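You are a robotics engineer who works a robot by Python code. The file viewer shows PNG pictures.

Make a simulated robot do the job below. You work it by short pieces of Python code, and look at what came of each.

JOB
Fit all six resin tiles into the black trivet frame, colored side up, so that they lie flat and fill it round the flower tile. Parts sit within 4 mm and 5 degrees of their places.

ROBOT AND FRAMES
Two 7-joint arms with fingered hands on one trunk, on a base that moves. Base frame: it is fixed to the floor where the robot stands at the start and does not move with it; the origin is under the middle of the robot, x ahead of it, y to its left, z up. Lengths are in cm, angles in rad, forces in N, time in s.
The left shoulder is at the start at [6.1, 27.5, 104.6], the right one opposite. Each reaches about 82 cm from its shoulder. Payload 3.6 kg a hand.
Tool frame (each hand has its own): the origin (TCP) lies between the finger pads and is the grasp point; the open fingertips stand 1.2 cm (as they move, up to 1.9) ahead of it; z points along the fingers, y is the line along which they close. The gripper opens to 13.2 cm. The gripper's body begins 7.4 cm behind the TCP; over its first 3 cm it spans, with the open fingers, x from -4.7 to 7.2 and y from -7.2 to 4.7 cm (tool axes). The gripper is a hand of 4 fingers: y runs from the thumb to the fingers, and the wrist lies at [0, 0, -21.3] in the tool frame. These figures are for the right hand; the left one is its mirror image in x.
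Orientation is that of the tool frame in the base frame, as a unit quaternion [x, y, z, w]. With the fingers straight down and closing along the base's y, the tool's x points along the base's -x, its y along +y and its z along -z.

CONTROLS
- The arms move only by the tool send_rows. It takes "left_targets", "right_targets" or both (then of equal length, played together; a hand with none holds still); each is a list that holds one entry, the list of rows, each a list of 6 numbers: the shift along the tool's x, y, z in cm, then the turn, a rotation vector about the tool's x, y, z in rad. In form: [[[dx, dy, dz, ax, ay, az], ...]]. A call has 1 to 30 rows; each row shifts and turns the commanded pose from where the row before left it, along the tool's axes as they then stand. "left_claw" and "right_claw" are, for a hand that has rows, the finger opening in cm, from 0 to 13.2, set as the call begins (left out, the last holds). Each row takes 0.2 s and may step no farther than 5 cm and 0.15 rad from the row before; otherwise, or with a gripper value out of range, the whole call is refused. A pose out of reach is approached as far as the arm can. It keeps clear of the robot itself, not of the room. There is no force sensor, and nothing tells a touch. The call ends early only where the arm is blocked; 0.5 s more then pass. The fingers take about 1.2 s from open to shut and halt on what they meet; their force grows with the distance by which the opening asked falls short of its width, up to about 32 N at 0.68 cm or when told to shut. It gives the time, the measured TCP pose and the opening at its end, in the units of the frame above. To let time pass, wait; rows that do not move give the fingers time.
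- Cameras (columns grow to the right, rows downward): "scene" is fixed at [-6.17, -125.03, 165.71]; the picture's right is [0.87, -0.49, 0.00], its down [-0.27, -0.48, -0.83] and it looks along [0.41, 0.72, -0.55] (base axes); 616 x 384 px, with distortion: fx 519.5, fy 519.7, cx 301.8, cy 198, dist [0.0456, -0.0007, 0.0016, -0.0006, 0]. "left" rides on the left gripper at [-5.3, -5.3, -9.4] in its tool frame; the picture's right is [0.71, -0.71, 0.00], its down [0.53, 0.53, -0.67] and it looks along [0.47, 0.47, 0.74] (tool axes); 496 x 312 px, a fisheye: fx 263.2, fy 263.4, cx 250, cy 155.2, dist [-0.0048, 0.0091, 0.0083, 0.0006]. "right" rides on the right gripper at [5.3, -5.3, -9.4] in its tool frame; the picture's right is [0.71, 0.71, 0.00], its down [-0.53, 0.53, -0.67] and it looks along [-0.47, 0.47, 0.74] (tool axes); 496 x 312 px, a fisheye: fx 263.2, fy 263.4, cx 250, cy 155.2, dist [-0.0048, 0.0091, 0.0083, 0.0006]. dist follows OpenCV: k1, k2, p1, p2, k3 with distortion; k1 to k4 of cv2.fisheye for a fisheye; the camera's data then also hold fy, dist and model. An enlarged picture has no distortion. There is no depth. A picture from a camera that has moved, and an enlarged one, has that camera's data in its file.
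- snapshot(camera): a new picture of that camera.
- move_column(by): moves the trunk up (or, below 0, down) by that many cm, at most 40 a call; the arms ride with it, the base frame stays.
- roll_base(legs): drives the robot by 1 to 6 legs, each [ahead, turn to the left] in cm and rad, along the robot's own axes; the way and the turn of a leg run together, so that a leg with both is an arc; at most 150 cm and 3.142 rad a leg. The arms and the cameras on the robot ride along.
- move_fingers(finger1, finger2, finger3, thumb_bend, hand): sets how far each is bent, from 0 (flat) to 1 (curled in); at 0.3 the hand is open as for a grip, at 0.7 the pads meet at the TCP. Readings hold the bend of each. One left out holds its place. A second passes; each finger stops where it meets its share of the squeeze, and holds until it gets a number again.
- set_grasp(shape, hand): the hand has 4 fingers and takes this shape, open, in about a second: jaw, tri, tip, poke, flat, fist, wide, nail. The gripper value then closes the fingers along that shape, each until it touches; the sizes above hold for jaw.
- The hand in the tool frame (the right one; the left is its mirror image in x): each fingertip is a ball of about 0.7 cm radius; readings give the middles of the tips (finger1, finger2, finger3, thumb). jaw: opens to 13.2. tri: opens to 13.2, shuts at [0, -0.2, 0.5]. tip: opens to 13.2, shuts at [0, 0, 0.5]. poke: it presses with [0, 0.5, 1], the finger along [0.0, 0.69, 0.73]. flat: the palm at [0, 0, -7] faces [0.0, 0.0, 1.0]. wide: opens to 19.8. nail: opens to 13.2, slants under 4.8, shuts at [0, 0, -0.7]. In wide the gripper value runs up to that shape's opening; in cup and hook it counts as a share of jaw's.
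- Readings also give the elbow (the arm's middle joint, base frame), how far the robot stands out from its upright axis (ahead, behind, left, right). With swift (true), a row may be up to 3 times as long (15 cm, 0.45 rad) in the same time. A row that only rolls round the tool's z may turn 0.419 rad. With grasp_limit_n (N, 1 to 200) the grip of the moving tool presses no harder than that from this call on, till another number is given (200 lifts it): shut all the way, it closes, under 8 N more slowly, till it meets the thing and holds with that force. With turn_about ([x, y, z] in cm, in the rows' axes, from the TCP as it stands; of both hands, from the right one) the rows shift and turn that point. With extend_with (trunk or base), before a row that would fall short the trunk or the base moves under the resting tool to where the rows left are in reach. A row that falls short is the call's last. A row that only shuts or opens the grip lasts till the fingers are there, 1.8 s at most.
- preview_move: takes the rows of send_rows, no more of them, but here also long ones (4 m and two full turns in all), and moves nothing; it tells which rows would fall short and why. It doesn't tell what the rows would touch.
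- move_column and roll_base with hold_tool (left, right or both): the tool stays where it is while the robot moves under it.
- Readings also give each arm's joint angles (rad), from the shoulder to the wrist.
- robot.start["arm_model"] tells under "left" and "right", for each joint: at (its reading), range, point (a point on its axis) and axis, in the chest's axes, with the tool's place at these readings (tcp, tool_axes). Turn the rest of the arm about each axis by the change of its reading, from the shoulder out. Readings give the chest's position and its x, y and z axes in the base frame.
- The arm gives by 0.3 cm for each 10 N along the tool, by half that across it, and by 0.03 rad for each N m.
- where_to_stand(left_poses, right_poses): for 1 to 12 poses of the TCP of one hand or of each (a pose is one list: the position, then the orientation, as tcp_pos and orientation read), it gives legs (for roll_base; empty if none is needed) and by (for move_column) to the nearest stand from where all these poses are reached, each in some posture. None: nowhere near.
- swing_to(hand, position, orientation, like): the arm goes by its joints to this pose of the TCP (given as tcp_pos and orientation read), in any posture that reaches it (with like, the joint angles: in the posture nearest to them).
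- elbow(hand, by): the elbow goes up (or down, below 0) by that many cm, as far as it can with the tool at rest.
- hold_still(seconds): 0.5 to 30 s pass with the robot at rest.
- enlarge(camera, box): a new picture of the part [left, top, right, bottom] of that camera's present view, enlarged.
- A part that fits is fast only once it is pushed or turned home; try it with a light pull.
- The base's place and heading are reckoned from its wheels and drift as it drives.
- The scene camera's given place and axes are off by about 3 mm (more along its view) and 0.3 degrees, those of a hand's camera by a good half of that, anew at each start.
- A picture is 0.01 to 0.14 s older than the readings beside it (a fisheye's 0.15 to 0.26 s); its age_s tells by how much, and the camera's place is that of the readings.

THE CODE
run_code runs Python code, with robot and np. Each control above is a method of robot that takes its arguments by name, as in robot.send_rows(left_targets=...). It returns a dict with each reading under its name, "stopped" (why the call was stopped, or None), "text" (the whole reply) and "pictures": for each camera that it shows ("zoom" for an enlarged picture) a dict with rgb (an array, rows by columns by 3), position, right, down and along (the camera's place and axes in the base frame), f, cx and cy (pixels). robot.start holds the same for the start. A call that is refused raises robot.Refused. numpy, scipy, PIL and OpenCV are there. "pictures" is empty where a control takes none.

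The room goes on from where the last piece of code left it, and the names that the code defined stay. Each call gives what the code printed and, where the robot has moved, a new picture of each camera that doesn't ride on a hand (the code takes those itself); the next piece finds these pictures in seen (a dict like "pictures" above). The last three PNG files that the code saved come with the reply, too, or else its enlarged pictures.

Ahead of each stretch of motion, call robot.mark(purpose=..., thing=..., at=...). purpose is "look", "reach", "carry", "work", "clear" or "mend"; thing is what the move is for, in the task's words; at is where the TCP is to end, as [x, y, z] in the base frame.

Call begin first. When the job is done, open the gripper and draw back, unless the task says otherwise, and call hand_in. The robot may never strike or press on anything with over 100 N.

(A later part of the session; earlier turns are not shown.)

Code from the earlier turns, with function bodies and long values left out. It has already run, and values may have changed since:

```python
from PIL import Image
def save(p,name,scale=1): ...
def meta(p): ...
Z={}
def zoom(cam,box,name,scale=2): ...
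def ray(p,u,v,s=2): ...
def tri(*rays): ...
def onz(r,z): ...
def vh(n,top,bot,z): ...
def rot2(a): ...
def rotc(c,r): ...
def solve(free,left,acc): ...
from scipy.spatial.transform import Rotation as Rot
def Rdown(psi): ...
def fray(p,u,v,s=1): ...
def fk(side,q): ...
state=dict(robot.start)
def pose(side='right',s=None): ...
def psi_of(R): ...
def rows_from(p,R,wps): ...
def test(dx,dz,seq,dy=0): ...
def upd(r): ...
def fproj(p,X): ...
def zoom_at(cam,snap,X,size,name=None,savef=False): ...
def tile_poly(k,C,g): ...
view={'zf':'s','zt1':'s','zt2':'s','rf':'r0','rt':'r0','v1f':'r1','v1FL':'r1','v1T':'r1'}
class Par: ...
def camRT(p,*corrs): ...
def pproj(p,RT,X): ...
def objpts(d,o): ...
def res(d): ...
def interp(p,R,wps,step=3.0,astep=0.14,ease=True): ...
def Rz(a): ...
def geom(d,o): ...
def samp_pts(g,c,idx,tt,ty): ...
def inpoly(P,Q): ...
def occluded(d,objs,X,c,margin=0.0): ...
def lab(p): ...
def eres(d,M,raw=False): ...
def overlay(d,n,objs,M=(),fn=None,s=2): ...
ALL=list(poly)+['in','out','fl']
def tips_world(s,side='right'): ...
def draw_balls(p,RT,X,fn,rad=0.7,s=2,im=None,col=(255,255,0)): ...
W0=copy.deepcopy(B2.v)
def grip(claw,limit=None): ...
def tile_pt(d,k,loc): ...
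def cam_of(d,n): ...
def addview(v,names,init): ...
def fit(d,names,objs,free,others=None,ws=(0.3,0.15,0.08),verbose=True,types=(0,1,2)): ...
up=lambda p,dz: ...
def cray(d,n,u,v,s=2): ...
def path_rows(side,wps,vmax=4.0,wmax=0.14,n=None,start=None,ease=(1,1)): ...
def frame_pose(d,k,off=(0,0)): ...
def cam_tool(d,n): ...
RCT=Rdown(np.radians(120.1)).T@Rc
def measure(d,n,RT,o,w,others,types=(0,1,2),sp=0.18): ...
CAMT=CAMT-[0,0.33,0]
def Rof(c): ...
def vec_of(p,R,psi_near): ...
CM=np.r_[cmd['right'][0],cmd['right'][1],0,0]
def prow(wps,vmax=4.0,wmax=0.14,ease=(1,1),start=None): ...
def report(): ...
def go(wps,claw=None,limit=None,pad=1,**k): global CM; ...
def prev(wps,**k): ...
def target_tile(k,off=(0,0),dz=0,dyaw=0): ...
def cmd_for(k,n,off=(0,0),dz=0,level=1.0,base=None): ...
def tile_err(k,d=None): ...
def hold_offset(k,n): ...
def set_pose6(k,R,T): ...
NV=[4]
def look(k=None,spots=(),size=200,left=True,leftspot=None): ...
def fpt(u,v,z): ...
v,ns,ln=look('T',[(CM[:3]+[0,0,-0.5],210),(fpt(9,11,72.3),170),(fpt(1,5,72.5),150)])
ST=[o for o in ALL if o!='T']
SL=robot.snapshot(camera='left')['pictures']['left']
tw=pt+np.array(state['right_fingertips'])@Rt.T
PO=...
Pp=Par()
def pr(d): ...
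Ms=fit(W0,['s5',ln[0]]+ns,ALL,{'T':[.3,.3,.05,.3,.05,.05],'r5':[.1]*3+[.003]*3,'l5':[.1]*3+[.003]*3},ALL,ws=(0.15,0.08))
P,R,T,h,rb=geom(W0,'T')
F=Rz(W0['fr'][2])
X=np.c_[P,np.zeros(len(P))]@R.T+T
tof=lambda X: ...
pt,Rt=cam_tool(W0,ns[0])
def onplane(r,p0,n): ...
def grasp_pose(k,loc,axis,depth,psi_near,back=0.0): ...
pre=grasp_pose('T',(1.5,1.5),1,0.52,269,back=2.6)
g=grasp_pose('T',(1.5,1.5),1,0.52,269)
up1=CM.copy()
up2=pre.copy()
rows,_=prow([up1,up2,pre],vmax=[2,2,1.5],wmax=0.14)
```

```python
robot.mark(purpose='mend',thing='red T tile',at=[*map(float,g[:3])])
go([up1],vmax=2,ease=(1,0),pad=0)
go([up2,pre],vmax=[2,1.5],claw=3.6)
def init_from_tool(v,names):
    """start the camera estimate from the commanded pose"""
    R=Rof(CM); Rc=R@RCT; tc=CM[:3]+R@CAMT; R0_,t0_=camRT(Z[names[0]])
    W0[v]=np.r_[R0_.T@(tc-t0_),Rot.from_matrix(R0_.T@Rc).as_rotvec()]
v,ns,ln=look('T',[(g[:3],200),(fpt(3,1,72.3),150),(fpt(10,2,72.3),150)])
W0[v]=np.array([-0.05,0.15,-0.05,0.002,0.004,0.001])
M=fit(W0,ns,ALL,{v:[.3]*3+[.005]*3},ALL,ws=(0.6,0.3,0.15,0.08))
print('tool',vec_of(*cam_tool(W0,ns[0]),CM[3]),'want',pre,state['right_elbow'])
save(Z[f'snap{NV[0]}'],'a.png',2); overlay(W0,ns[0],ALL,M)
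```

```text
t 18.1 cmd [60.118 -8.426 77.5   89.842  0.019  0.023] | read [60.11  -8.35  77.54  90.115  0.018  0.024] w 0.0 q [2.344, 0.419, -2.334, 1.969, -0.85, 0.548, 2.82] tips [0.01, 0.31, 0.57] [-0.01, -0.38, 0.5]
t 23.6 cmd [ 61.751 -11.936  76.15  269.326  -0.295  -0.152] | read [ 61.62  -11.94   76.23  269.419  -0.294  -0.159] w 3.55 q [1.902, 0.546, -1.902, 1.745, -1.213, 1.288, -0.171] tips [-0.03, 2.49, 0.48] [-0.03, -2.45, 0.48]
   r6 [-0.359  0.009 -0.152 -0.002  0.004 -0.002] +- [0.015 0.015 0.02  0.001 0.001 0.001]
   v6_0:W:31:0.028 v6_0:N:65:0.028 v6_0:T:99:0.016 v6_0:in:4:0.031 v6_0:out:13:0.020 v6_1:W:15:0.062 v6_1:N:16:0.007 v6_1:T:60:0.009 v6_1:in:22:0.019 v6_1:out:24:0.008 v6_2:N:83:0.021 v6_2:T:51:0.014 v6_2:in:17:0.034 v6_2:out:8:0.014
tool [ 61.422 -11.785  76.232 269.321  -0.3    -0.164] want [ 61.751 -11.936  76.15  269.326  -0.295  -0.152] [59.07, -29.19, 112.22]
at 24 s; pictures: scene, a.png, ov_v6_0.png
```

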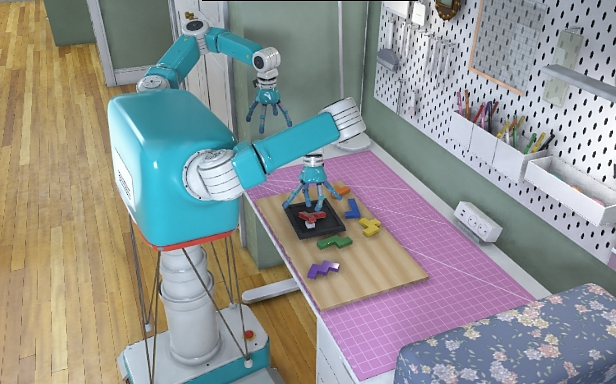

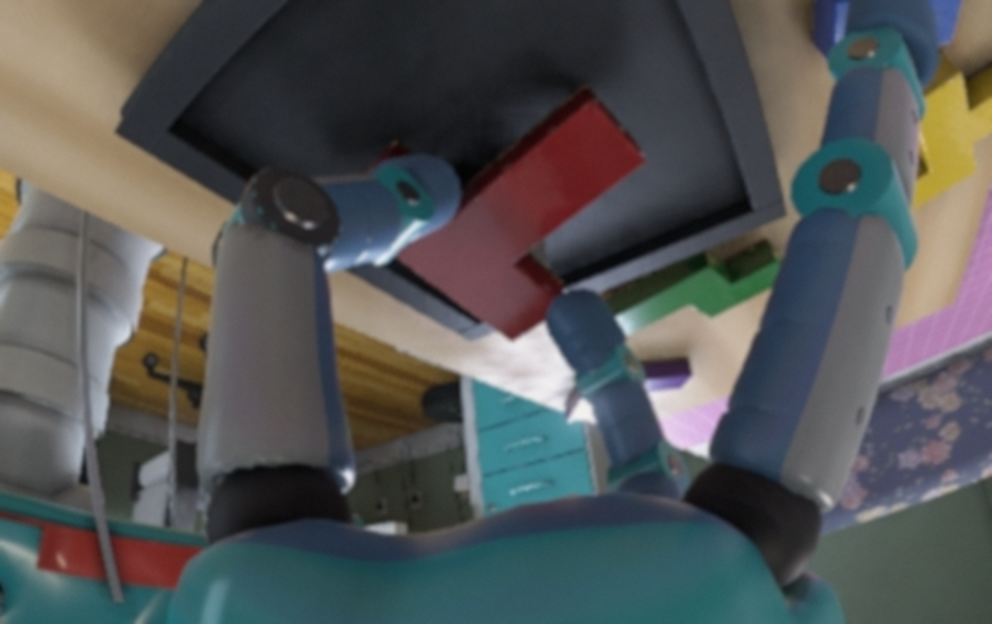

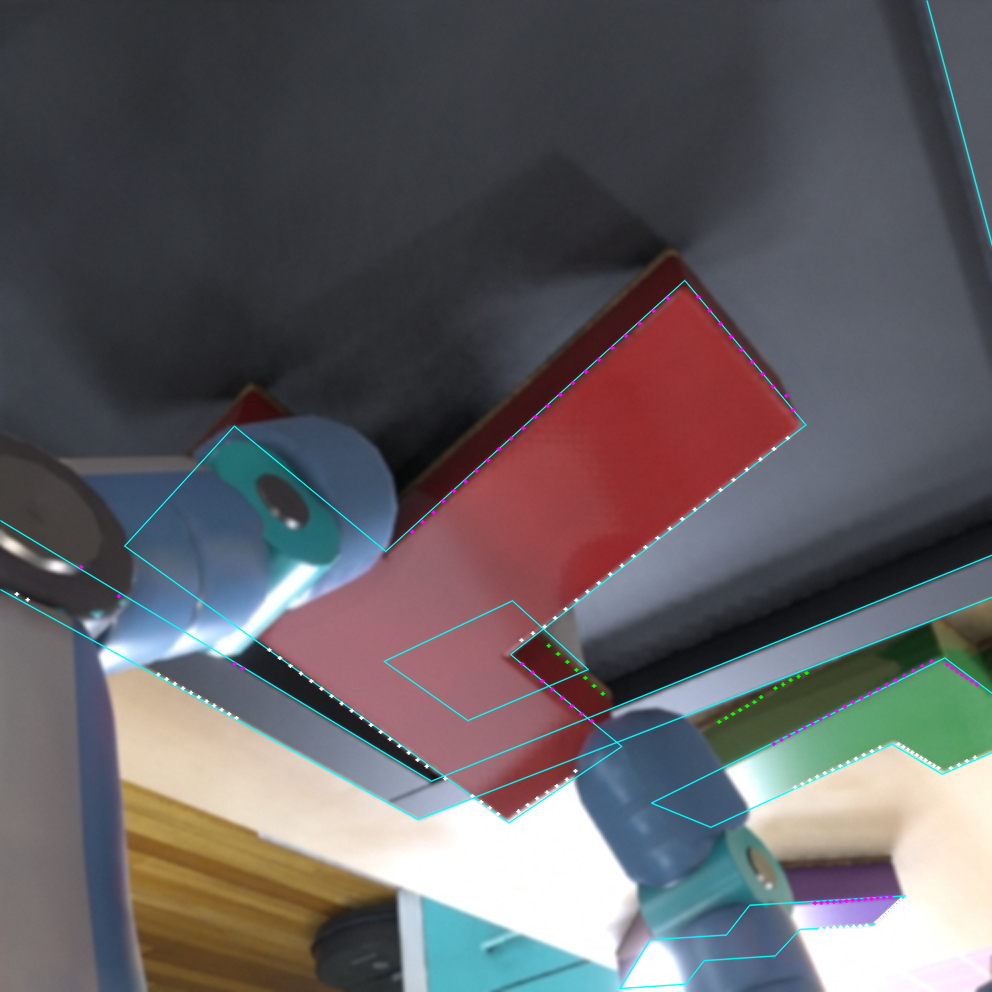

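```python
zoom_at('right',Z['snap6'],fpt(0,14,72.3),150,'v6_3'); view['v6_3']=v; zoom_at('right',Z['snap6'],fpt(12,8,72.3),150,'v6_4'); view['v6_4']=v; ns+=['v6_3','v6_4']
zoom('scene',[278,190,348,240],'s6'); view['s6']='s'
M=fit(W0,ns+ln+['s6'],['T','in','out','fl','N'],{v:[.3]*3+[.005]*3,'l6':[.1]*3+[.002]*3,'T':[.2,.2,.03,.2,.03,.03]},ALL,ws=(0.15,0.08))
tool=vec_of(*cam_tool(W0,ns[0]),CM[3]); g=grasp_pose('T',(1.52,1.5),1,0.52,269); print(tool,g)
pt,Rt=cam_tool(W0,ns[0]); tw=pt+np.array(state['right_fingertips'])@Rt.T
for n in(ln[0],'s6'):
    overlay(W0,n,ALL,M); im=np.array(Image.open(f'ov_{n}.png')); draw_balls(Z[n],cam_of(W0,n),tw,f'ov_{n}.png',im=im)
im=draw_balls(Z[ns[0]],cam_of(W0,ns[0]),tw,'b.png')
```

```text
s6 (385, 616, 3) {'position': array([  -6.17, -125.03,  165.71]), 'right': array([ 0.87 , -0.493,  0.   ]), 'down': array([-0.273, -0.481, -0.833]), 'along': array([ 0.411,  0.725, -0.553]), 'f': 4001.7, 'cx': 221.4, 'cy': 61.7, 'age_s': 0.04}
   r6 [-0.423  0.034 -0.12  -0.002  0.008 -0.002] +- [0.022 0.015 0.021 0.001 0.001 0.001]
   l6 [-0.125 -0.224 -0.102  0.003  0.003  0.002] +- [0.043 0.02  0.046 0.001 0.001 0.   ]
   T [ 57.673 -16.194  -0.018  73.843  -0.296   0.158] +- [0.008 0.012 0.002 0.007 0.003 0.002]
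   v6_0:T:98:0.011 v6_0:in:4:0.042 v6_0:out:14:0.004 v6_0:N:64:0.024 v6_1:T:59:0.007 v6_1:in:23:0.034 v6_1:out:25:0.003 v6_1:N:16:0.014 v6_2:T:50:0.004 v6_2:in:17:0.045 v6_2:out:8:0.004 v6_2:N:83:0.019 v6_3:in:17:0.043 v6_3:out:31:0.017 v6_4:T:45:0.003 v6_4:in:5:0.035 v6_4:out:10:0.006 v6_4:N:58:0.016 l6_0:T:109:0.017 l6_0:in:177:0.010 l6_0:out:181:0.010 l6_0:N:79:0.013 s6:T:70:0.007 s6:in:260:0.007 s6:out:266:0.016 s6:fl:15:0.012 s6:N:48:0.009
[ 61.379 -11.793  76.231 269.484  -0.301  -0.163] [ 61.373 -12.682  73.692 268.981  -0.298  -0.152]
at 24 s; pictures: ov_l6_0.png, ov_s6.png, b.png
```

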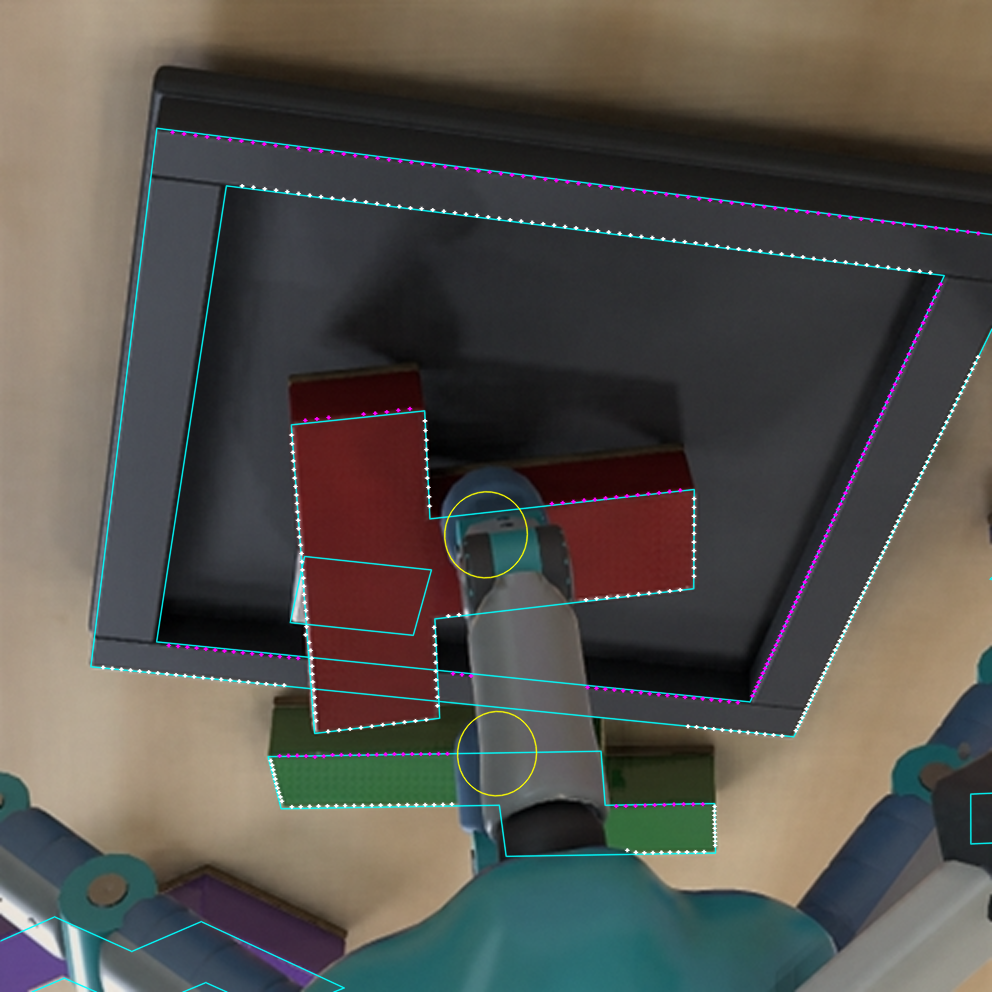

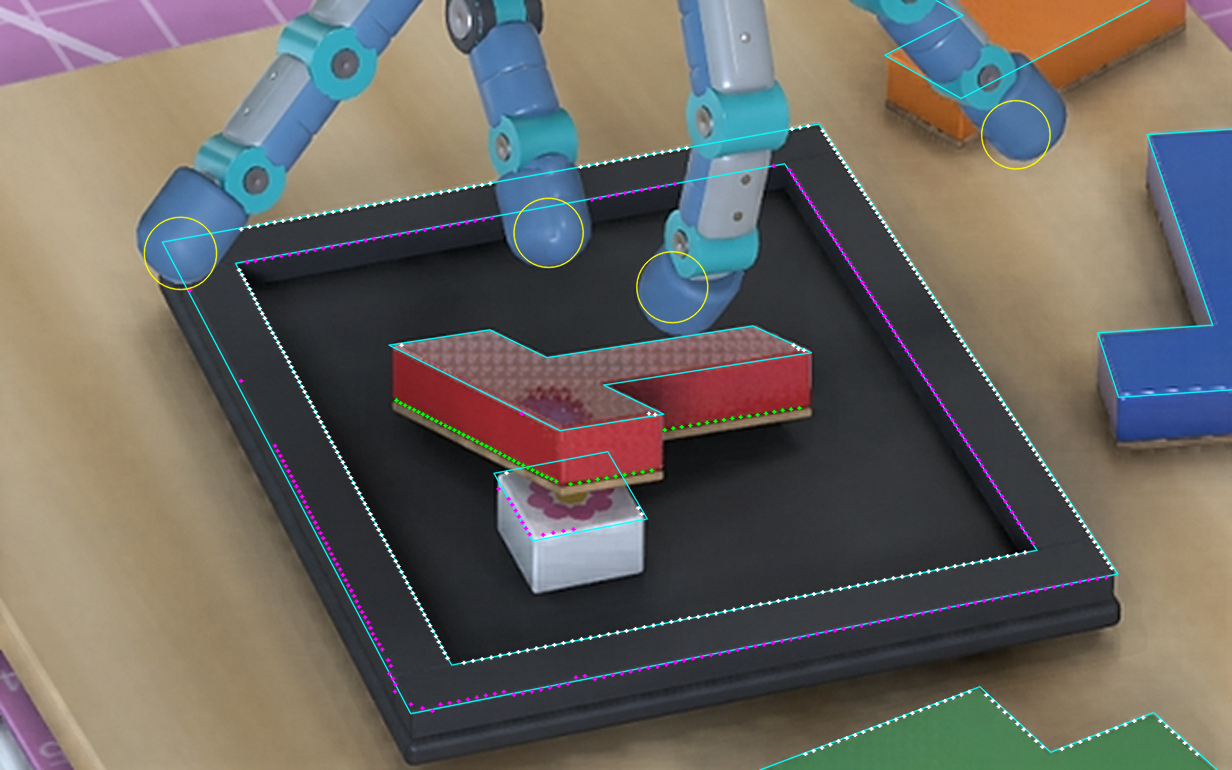

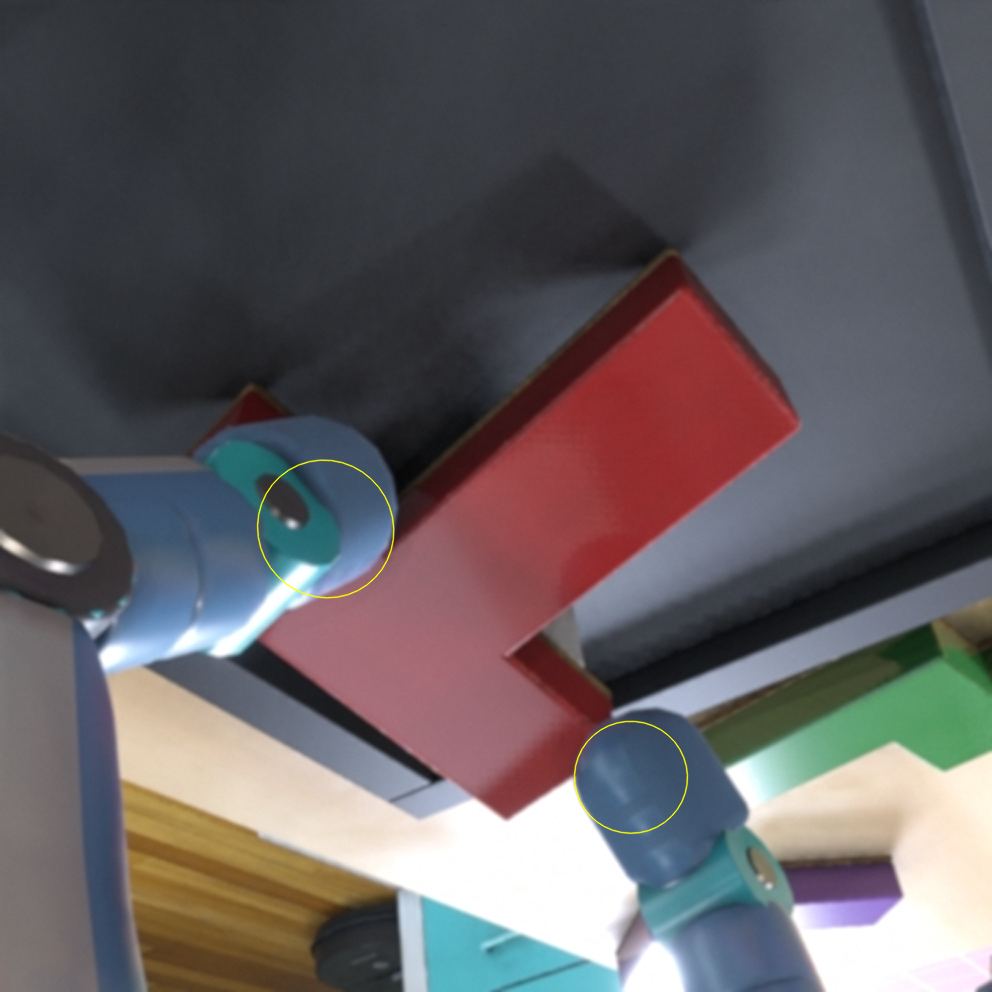

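```python
CAMT=np.array([5.08,CAMT[1],CAMT[2]])
def to_cmd(want,n):
    """command for a wanted true tool pose, given the tool as seen in picture n"""
    pt,Rt=cam_tool(W0,n); D=Rof(want)@Rt.T
    return vec_of(CM[:3]+want[:3]-pt,D@Rof(CM),want[3])
g1=to_cmd(grasp_pose('T',(1.52,1.5),1,0.52,269,back=1.5),ns[0]); g2=to_cmd(g,ns[0]); print(g1,g2)
go([g1,g2],vmax=1.2,pad=0)
grip(0,8)
v,ns,ln=look('T',[(g[:3],200),(fpt(3,1,72.3),150),(fpt(10,2,72.3),150),(fpt(0,14,72.3),150),(fpt(12,8,72.3),150)])
W0[v]=W0['r6'].copy()
M=fit(W0,ns,['in','out','N'],{v:[.2]*3+[.003]*3},ALL,ws=(0.3,0.15))
zoom('scene',[278,190,348,240],'s7'); view['s7']='s'
M=fit(W0,ns+ln+['s7'],['T','in','out','fl','N'],{v:[.2]*3+[.003]*3,view[ln[0]]:[.1]*3+[.002]*3,'T':[.2,.2,.03,.2,.03,.03]},ALL,ws=(0.3,0.15,0.08))
def inhand(k,n):
    pt,Rt=cam_tool(W0,n); P,R,T,h,rb=geom(W0,k); Rl=Rt.T@R; Tl=Rt.T@(T-pt); loc=R.T@(pt-T)
    print('tcp in tile (cells)',loc[:2]/2.4,'ball depth',0.52-loc[2],'normal in tool',Rl[:,2],'yaw',(np.degrees(np.arctan2(Rl[1,0],Rl[0,0]))+45)%90-45)
inhand('T',ns[0]); overlay(W0,ns[0],ALL,M); overlay(W0,'s7',ALL,M)
```

```text
[ 61.886 -12.387  75.043 268.825  -0.293  -0.141] [ 61.654 -12.822  73.626 268.825  -0.293  -0.141]
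t 25.3 cmd [ 61.654 -12.822  73.626 268.825  -0.293  -0.141] | read [ 61.71  -12.82   73.85  268.723  -0.291  -0.145] w 3.55 q [1.861, 0.546, -1.934, 1.754, -1.269, 1.241, -0.147] tips [-0.03, 2.49, 0.48] [-0.03, -2.45, 0.48]
t 26.8 cmd [ 61.654 -12.822  73.626 268.825  -0.293  -0.141] | read [ 61.64  -12.98   73.71  268.723  -0.291  -0.145] w 1.86 q [1.859, 0.546, -1.936, 1.752, -1.271, 1.239, -0.147] tips [0.0, 1.57, 0.45] [-0.04, -1.38, 0.44]
   r7 [-0.397  0.053 -0.192  0.001  0.007  0.001] +- [0.06  0.027 0.08  0.002 0.002 0.002]
   v7_0:out:3:0.001 v7_0:N:19:0.006 v7_1:out:19:0.008 v7_2:in:4:0.059 v7_2:N:60:0.019 v7_3:in:25:0.041 v7_3:out:35:0.010 v7_4:N:5:0.015
s7 (385, 616, 3) {'position': array([  -6.17, -125.03,  165.71]), 'right': array([ 0.87 , -0.493,  0.   ]), 'down': array([-0.273, -0.481, -0.833]), 'along': array([ 0.411,  0.725, -0.553]), 'f': 4001.7, 'cx': 221.4, 'cy': 61.7, 'age_s': 0.017}
   r7 [-0.333  0.08  -0.305  0.003  0.003  0.003] +- [0.021 0.017 0.013 0.001 0.001 0.001]
   l7 [-0.062 -0.217 -0.059  0.003  0.002  0.002] +- [0.045 0.023 0.044 0.001 0.001 0.001]
   T [ 57.63  -16.196  -0.032  73.874  -0.29    0.132] +- [0.009 0.013 0.002 0.006 0.002 0.002]
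   v7_0:T:76:0.021 v7_0:in:5:0.029 v7_0:out:3:0.004 v7_0:N:20:0.007 v7_1:T:52:0.014 v7_1:in:5:0.026 v7_1:out:20:0.005 v7_1:N:3:0.053 v7_2:T:29:0.019 v7_2:in:3:0.078 v7_2:N:61:0.028 v7_3:in:24:0.032 v7_3:out:35:0.013 v7_4:T:27:0.020 v7_4:out:15:0.008 v7_4:N:5:0.005 l7_0:T:111:0.015 l7_0:in:166:0.011 l7_0:out:187:0.010 l7_0:N:41:0.015 s7:T:60:0.011 s7:in:228:0.003 s7:out:272:0.021 s7:fl:14:0.021 s7:N:48:0.006
tcp in tile (cells) [1.588 1.499] ball depth 0.5017302023811372 normal in tool [-0.022  0.    -1.   ] yaw 0.5290841737877017
at 27 s; pictures: scene, s7.png, ov_v7_0.png, ov_s7.png
```

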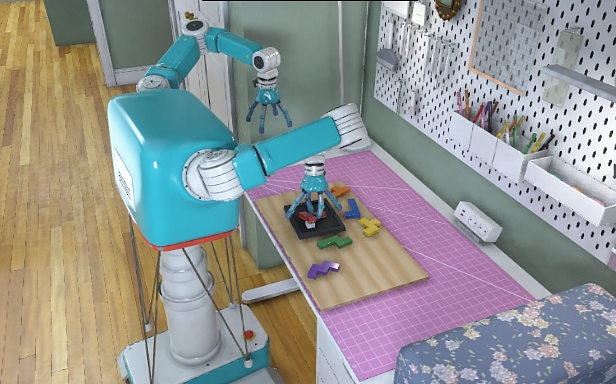

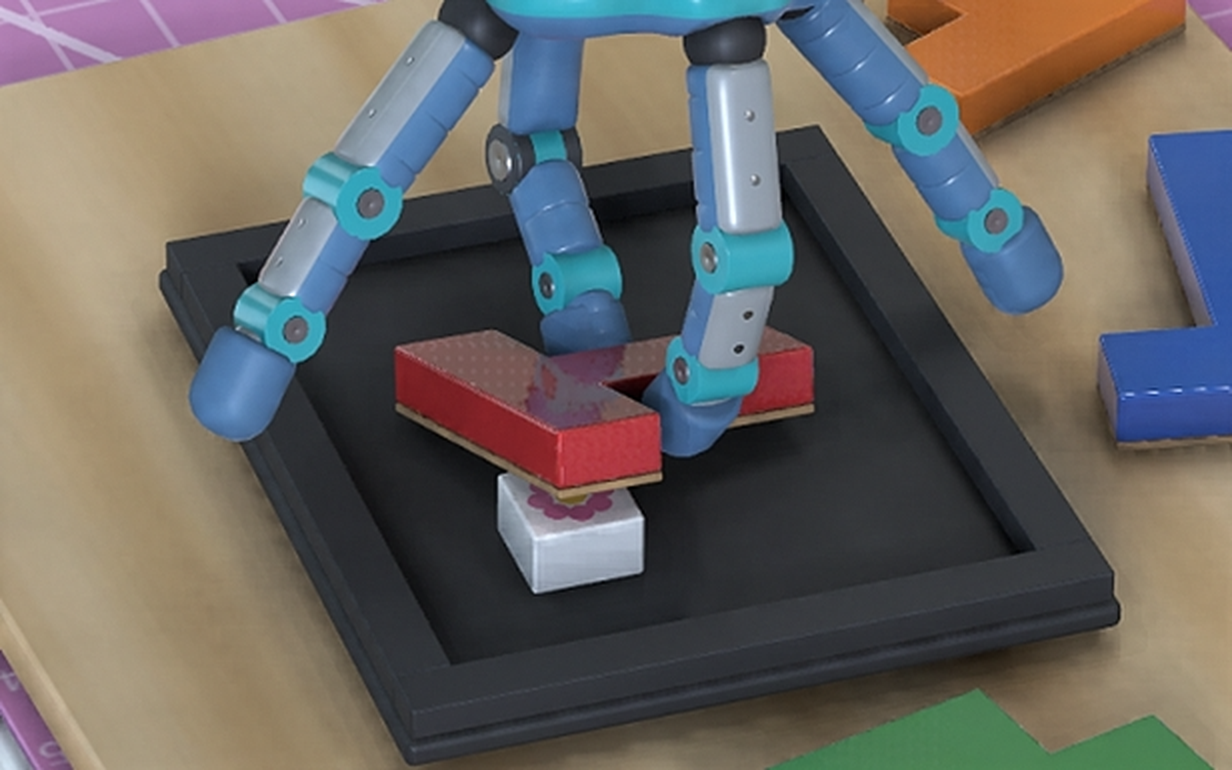

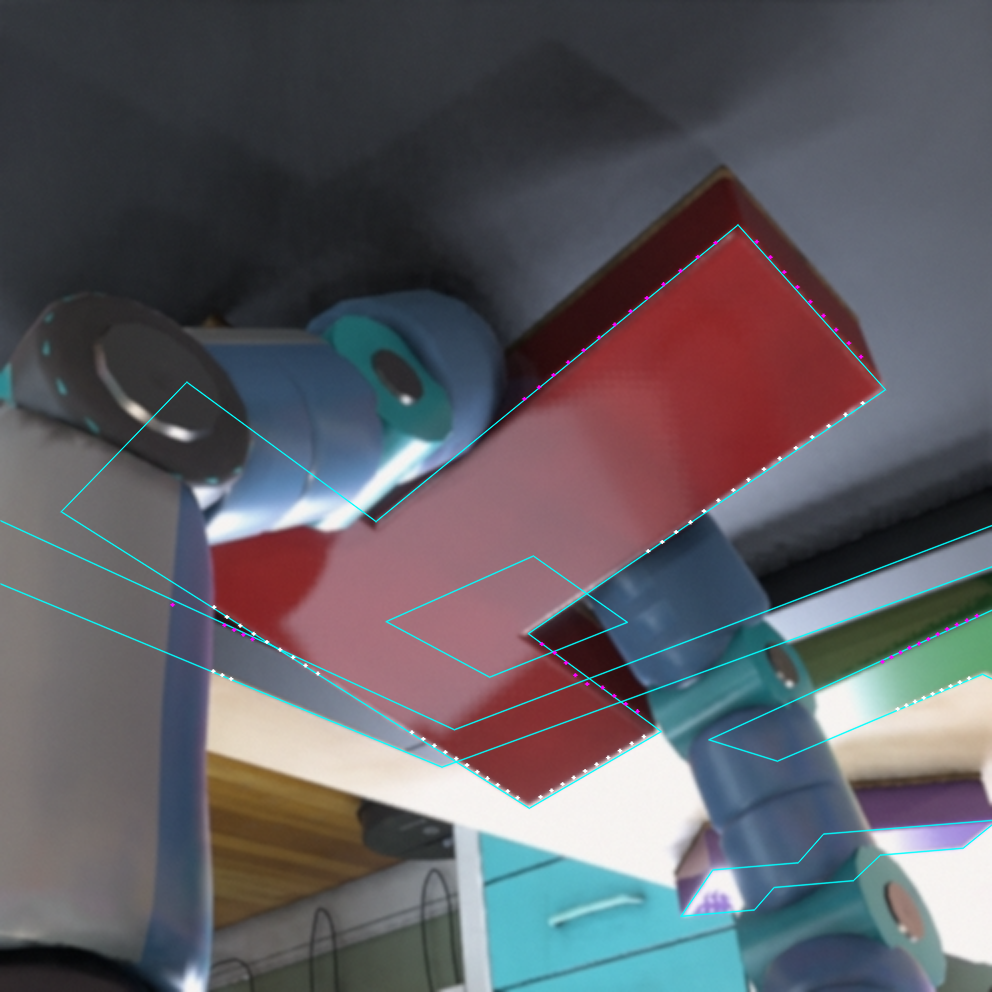

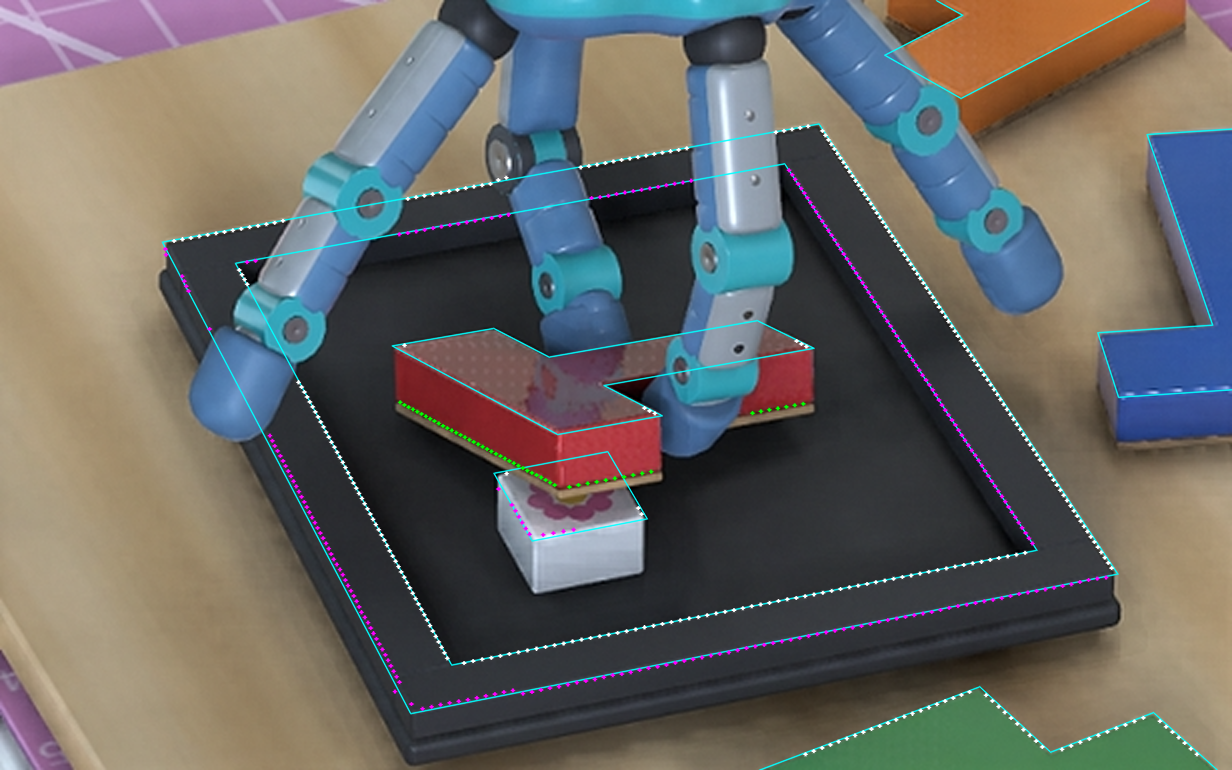

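```python
HOLD=hold_offset('T',ns[0])
c1=cmd_for('T',ns[0],off=(0.12,-0.12),dz=0.9); print(c1)
w1=CM.copy(); w1[2]+=1.2; w1[3:]=CM[3:]+(c1-CM)[3:]*0.15
w2=CM+(c1-CM)*0.7; w2[2]=75.1; w2[3:]=CM[3:]+(c1-CM)[3:]*0.85
robot.mark(purpose='carry',thing='red T tile',at=[*map(float,c1[:2]),73.0])
rows,_=prow([w1,w2,c1],vmax=[0.8,0.9,1.0]); print(np.linalg.norm(np.array(rows)[:,3:],axis=1).max())
go([w1,w2,c1],vmax=[0.8,0.9,1.0])
def survey(k,extra=(),scene=True,held=True,init=None,placed=()):
    """pictures from all three cameras round the frame; fit cameras and tile k"""
    spots=[(CM[:3]+[0,0,-0.3],190)]+[(fpt(u,v,72.3),140) for u,v in((0,0),(12,0),(0,14.4),(12,14.4),(6,7),(6,-1),(6,15),(-1,7),(13,7))]+list(extra)
    S=robot.snapshot(camera='right')['pictures']['right']; keep=[]; cs=[]
    for X,sz in spots:
        q=fproj(S,X)[0]
        if not(-20<q[0]<516 and -20<q[1]<270): continue
        q=np.clip(q,sz/2,[496-sz/2,312-sz/2])
        if all(np.abs(q-c).max()>60 for c in cs): keep.append((X,sz)); cs.append(q)
    v,ns,ln=look(k,keep); i=NV[0]; sn=[]
    if scene:
        p=robot.enlarge(camera='scene',box=[278,193,352,240])['pictures']['zoom']; Z[f's{i}']=p; view[f's{i}']='s'; sn=[f's{i}']
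    W0[v]=np.array(W0[LASTR[0]] if init is None else init,float); LASTR[0]=v
    return v,ns,ln,sn
LASTR=['r7']
def held_from(k,n,H):
    Rc,tc=cam_of(W0,n); set_pose6(k,Rc@H[0],tc+Rc@H[1])
v,ns,ln,sn=survey('T')
ST=[o for o in ALL if o!='T']; held_from('T',ns[0],HOLD)
M=fit(W0,ns,ST,{v:[.2]*3+[.003]*3},ALL,ws=(0.4,0.2)); held_from('T',ns[0],HOLD)
M=fit(W0,ns+ln+sn,ALL,{v:[.2]*3+[.003]*3,view[ln[0]]:[.1]*3+[.002]*3,'T':[.2,.2,.03,.2,.03,.03]},ALL,ws=(0.3,0.15,0.08))
inhand('T',ns[0]); tile_err('T'); overlay(W0,ns[0],ALL,M); overlay(W0,ln[0],ALL,M); overlay(W0,sn[0],ALL,M)
```

```text
[ 60.382  -8.352  73.74  259.414  -0.     -0.015]
0.06680526501656313
t 29.1 cmd [ 60.382  -8.352  73.74  259.414  -0.     -0.015] | read [ 60.42   -8.22   73.74  259.559  -0.004  -0.022] w 1.82 q [1.881, 0.621, -1.916, 1.951, -1.459, 0.941, 0.209] tips [0.0, 1.57, 0.45] [-0.04, -1.38, 0.44]
   r8 [-0.433  0.108 -0.191  0.004  0.004  0.002] +- [0.012 0.015 0.006 0.001 0.    0.   ]
   v8_0:in:7:0.030 v8_0:out:11:0.012 v8_0:fl:26:0.029 v8_1:in:4:0.062 v8_1:out:6:0.010 v8_1:fl:26:0.029 v8_2:W:8:0.016 v8_2:N:54:0.019 v8_2:in:10:0.056 v8_2:out:61:0.006 v8_4:in:6:0.027 v8_4:out:8:0.014 v8_4:fl:26:0.015 v8_6:in:11:0.032 v8_6:out:16:0.007 v8_7:L:34:0.036 v8_7:F:11:0.079 v8_7:in:23:0.094 v8_7:out:86:0.003
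   r8 [-0.41   0.114 -0.185  0.004  0.003  0.002] +- [0.01  0.012 0.005 0.001 0.    0.   ]
   l8 [-0.17  -0.229  0.02   0.003  0.004  0.002] +- [0.05  0.027 0.037 0.001 0.001 0.001]
   T [ 55.784 -10.945  -0.193  73.692  -0.025  -0.019] +- [0.005 0.008 0.001 0.004 0.002 0.002]
   v8_0:T:108:0.012 v8_0:in:6:0.027 v8_0:out:11:0.013 v8_0:fl:23:0.023 v8_1:T:26:0.026 v8_1:out:7:0.012 v8_1:fl:25:0.022 v8_2:W:8:0.020 v8_2:N:54:0.020 v8_2:in:7:0.060 v8_2:out:61:0.007 v8_3:T:13:0.004 v8_4:T:64:0.016 v8_4:in:5:0.024 v8_4:out:7:0.016 v8_4:fl:26:0.008 v8_5:T:25:0.017 v8_6:T:64:0.010 v8_6:in:11:0.030 v8_6:out:16:0.009 v8_7:L:32:0.026 v8_7:F:11:0.057 v8_7:in:9:0.034 v8_7:out:86:0.003 l8_0:W:17:0.023 l8_0:N:8:0.004 l8_0:T:130:0.015 l8_0:in:113:0.024 l8_0:out:125:0.019 l8_0:fl:8:0.032 s8:N:49:0.013 s8:T:124:0.025 s8:O:55:0.015 s8:L:82:0.013 s8:in:225:0.015 s8:out:244:0.006 s8:fl:39:0.009
tcp in tile (cells) [1.606 1.505] ball depth 0.47241939377732767 normal in tool [-0.046 -0.016 -0.999] yaw 0.47834099387625173
T: du 0.034 dv -0.017 dz 0.746 (0.61..0.88) yaw 0.35 deg tilt [-1.209 -1.343]
at 29 s; pictures: scene, ov_v8_0.png, ov_l8_0.png, ov_s8.png
```

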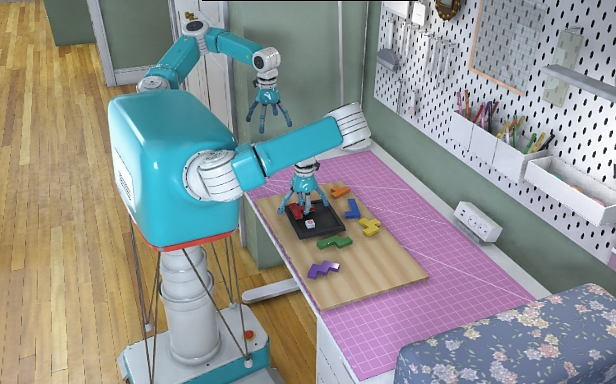

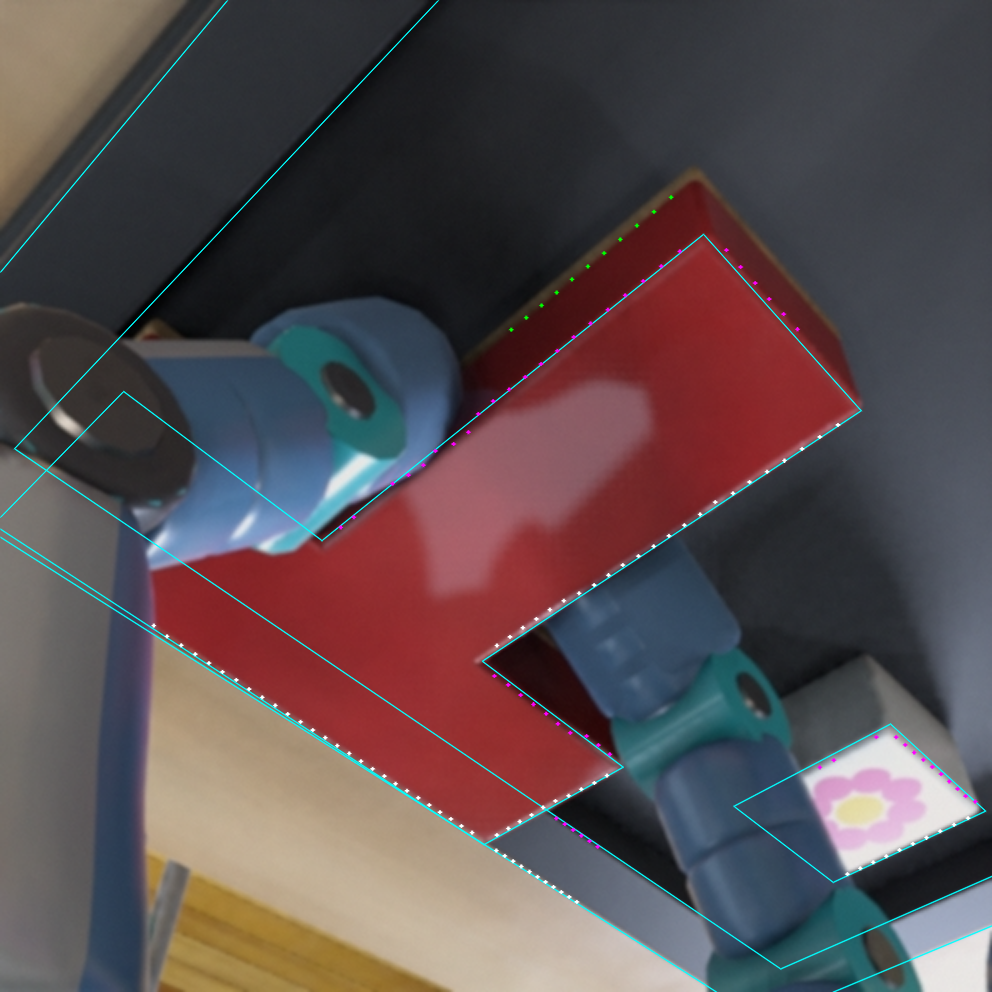

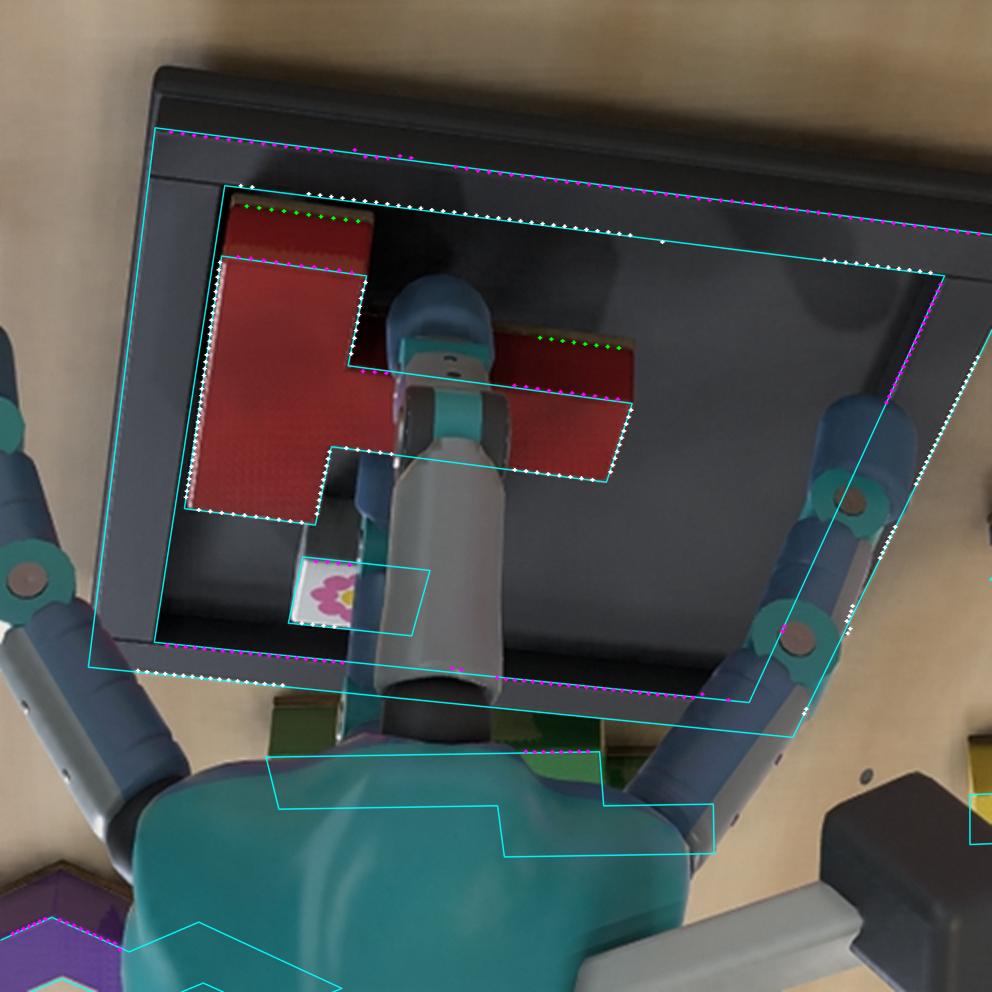

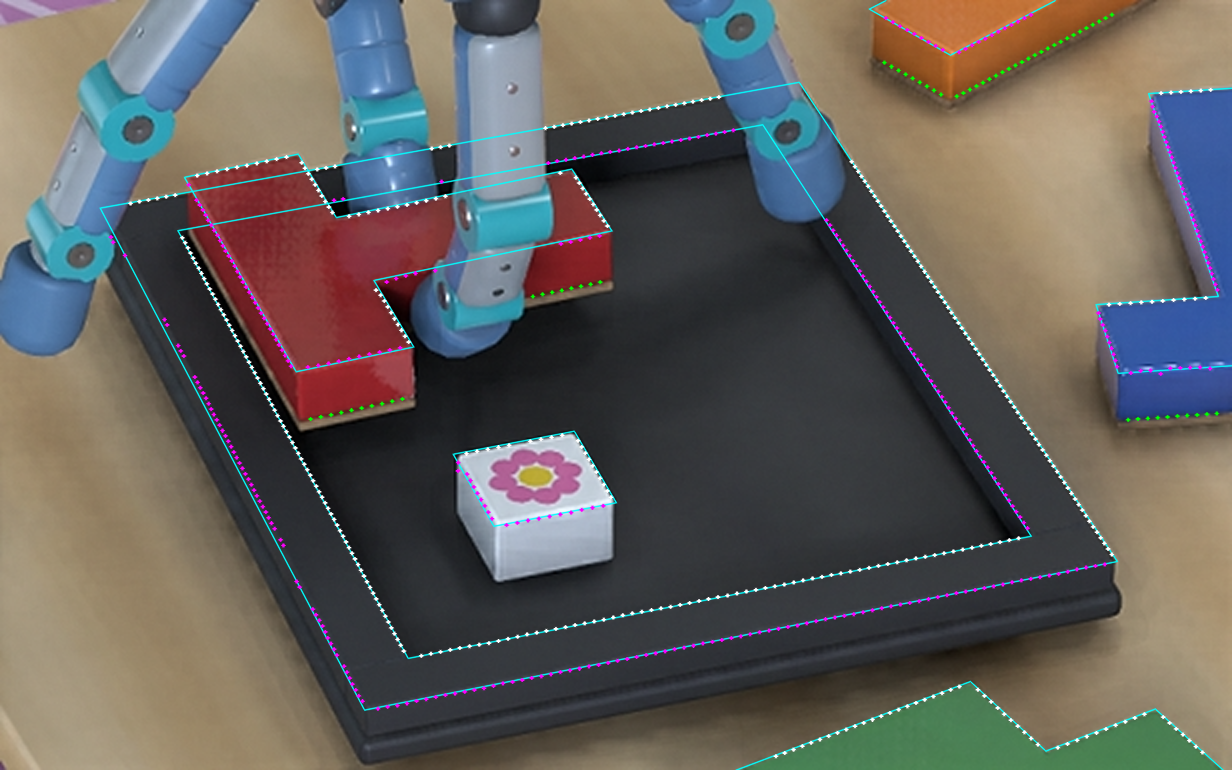

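```python
HOLD=hold_offset('T',ns[0])
c1=cmd_for('T',ns[0],off=(0.05,-0.05),dz=0.68); c2=cmd_for('T',ns[0],off=(0.04,-0.04),dz=0.3); c3=cmd_for('T',ns[0],off=(-0.02,-0.02),dz=0.02); print(c1,c2,c3)
go([c1,c2,c3],vmax=0.25)
def locate(k,held=True,show=True,objs=None):
    global v,ns,ln,sn,M
    v,ns,ln,sn=survey(k); objs=objs or ALL
    ST=[o for o in objs if o!=k]
    if held: held_from(k,ns[0],HOLD)
    M=fit(W0,ns,ST,{v:[.2]*3+[.003]*3},ALL,ws=(0.4,0.2),verbose=False)
    if held: held_from(k,ns[0],HOLD)
    M=fit(W0,ns+ln+sn,objs,{v:[.2]*3+[.003]*3,view[ln[0]]:[.1]*3+[.002]*3,k:[.2,.2,.03,.2,.03,.03]},ALL,ws=(0.3,0.15,0.08))
    if held: inhand(k,ns[0])
    tile_err(k)
    if show:
        for n in(ns[0],ln[0],sn[0]): overlay(W0,n,ALL,M)
locate('T')
```

```text
[ 60.391  -8.396  73.646 259.072   0.021  -0.039] [ 60.383  -8.385  73.266 259.072   0.021  -0.039] [ 60.328  -8.353  72.986 259.072   0.021  -0.039]
t 30.5 cmd [ 60.328  -8.353  72.986 259.072   0.021  -0.039] | read [ 60.42   -8.35   73.02  259.092   0.014  -0.04 ] w 1.82 q [1.855, 0.632, -1.916, 1.944, -1.464, 0.92, 0.199] tips [0.0, 1.57, 0.45] [-0.04, -1.38, 0.44]
   r9 [-0.523  0.055 -0.299  0.004  0.002  0.001] +- [0.01  0.011 0.004 0.001 0.    0.   ]
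   l9 [-0.16  -0.211  0.039  0.003  0.003  0.002] +- [0.036 0.025 0.043 0.001 0.001 0.001]
   T [ 55.732 -10.932  -0.204  72.986  -0.003   0.   ] +- [0.005 0.009 0.001 0.004 0.002 0.002]
   v9_0:T:111:0.013 v9_0:in:4:0.033 v9_0:out:38:0.008 v9_0:fl:14:0.034 v9_1:T:24:0.017 v9_1:in:6:0.039 v9_1:out:14:0.005 v9_1:fl:21:0.015 v9_2:W:16:0.011 v9_2:N:67:0.045 v9_2:in:31:0.058 v9_2:out:52:0.009 v9_3:T:11:0.011 v9_3:out:12:0.006 v9_4:T:63:0.019 v9_4:fl:24:0.019 v9_5:T:14:0.020 v9_6:T:61:0.011 v9_6:in:15:0.039 v9_6:out:50:0.004 v9_7:L:23:0.035 v9_7:in:24:0.035 v9_7:out:77:0.004 l9_0:W:17:0.025 l9_0:N:8:0.022 l9_0:T:79:0.015 l9_0:in:121:0.021 l9_0:out:177:0.014 l9_0:fl:8:0.032 s9:N:49:0.012 s9:T:127:0.016 s9:O:55:0.015 s9:L:82:0.013 s9:in:221:0.015 s9:out:247:0.005 s9:fl:39:0.009
tcp in tile (cells) [1.6   1.506] ball depth 0.4664776356260285 normal in tool [-0.042 -0.018 -0.999] yaw 0.6300748699328622
T: du 0.022 dv -0.045 dz 0.040 (0.03..0.05) yaw -0.31 deg tilt [-0.187 -0.033]
at 30 s; pictures: scene, ov_v9_0.png, ov_l9_0.png, ov_s9.png
```

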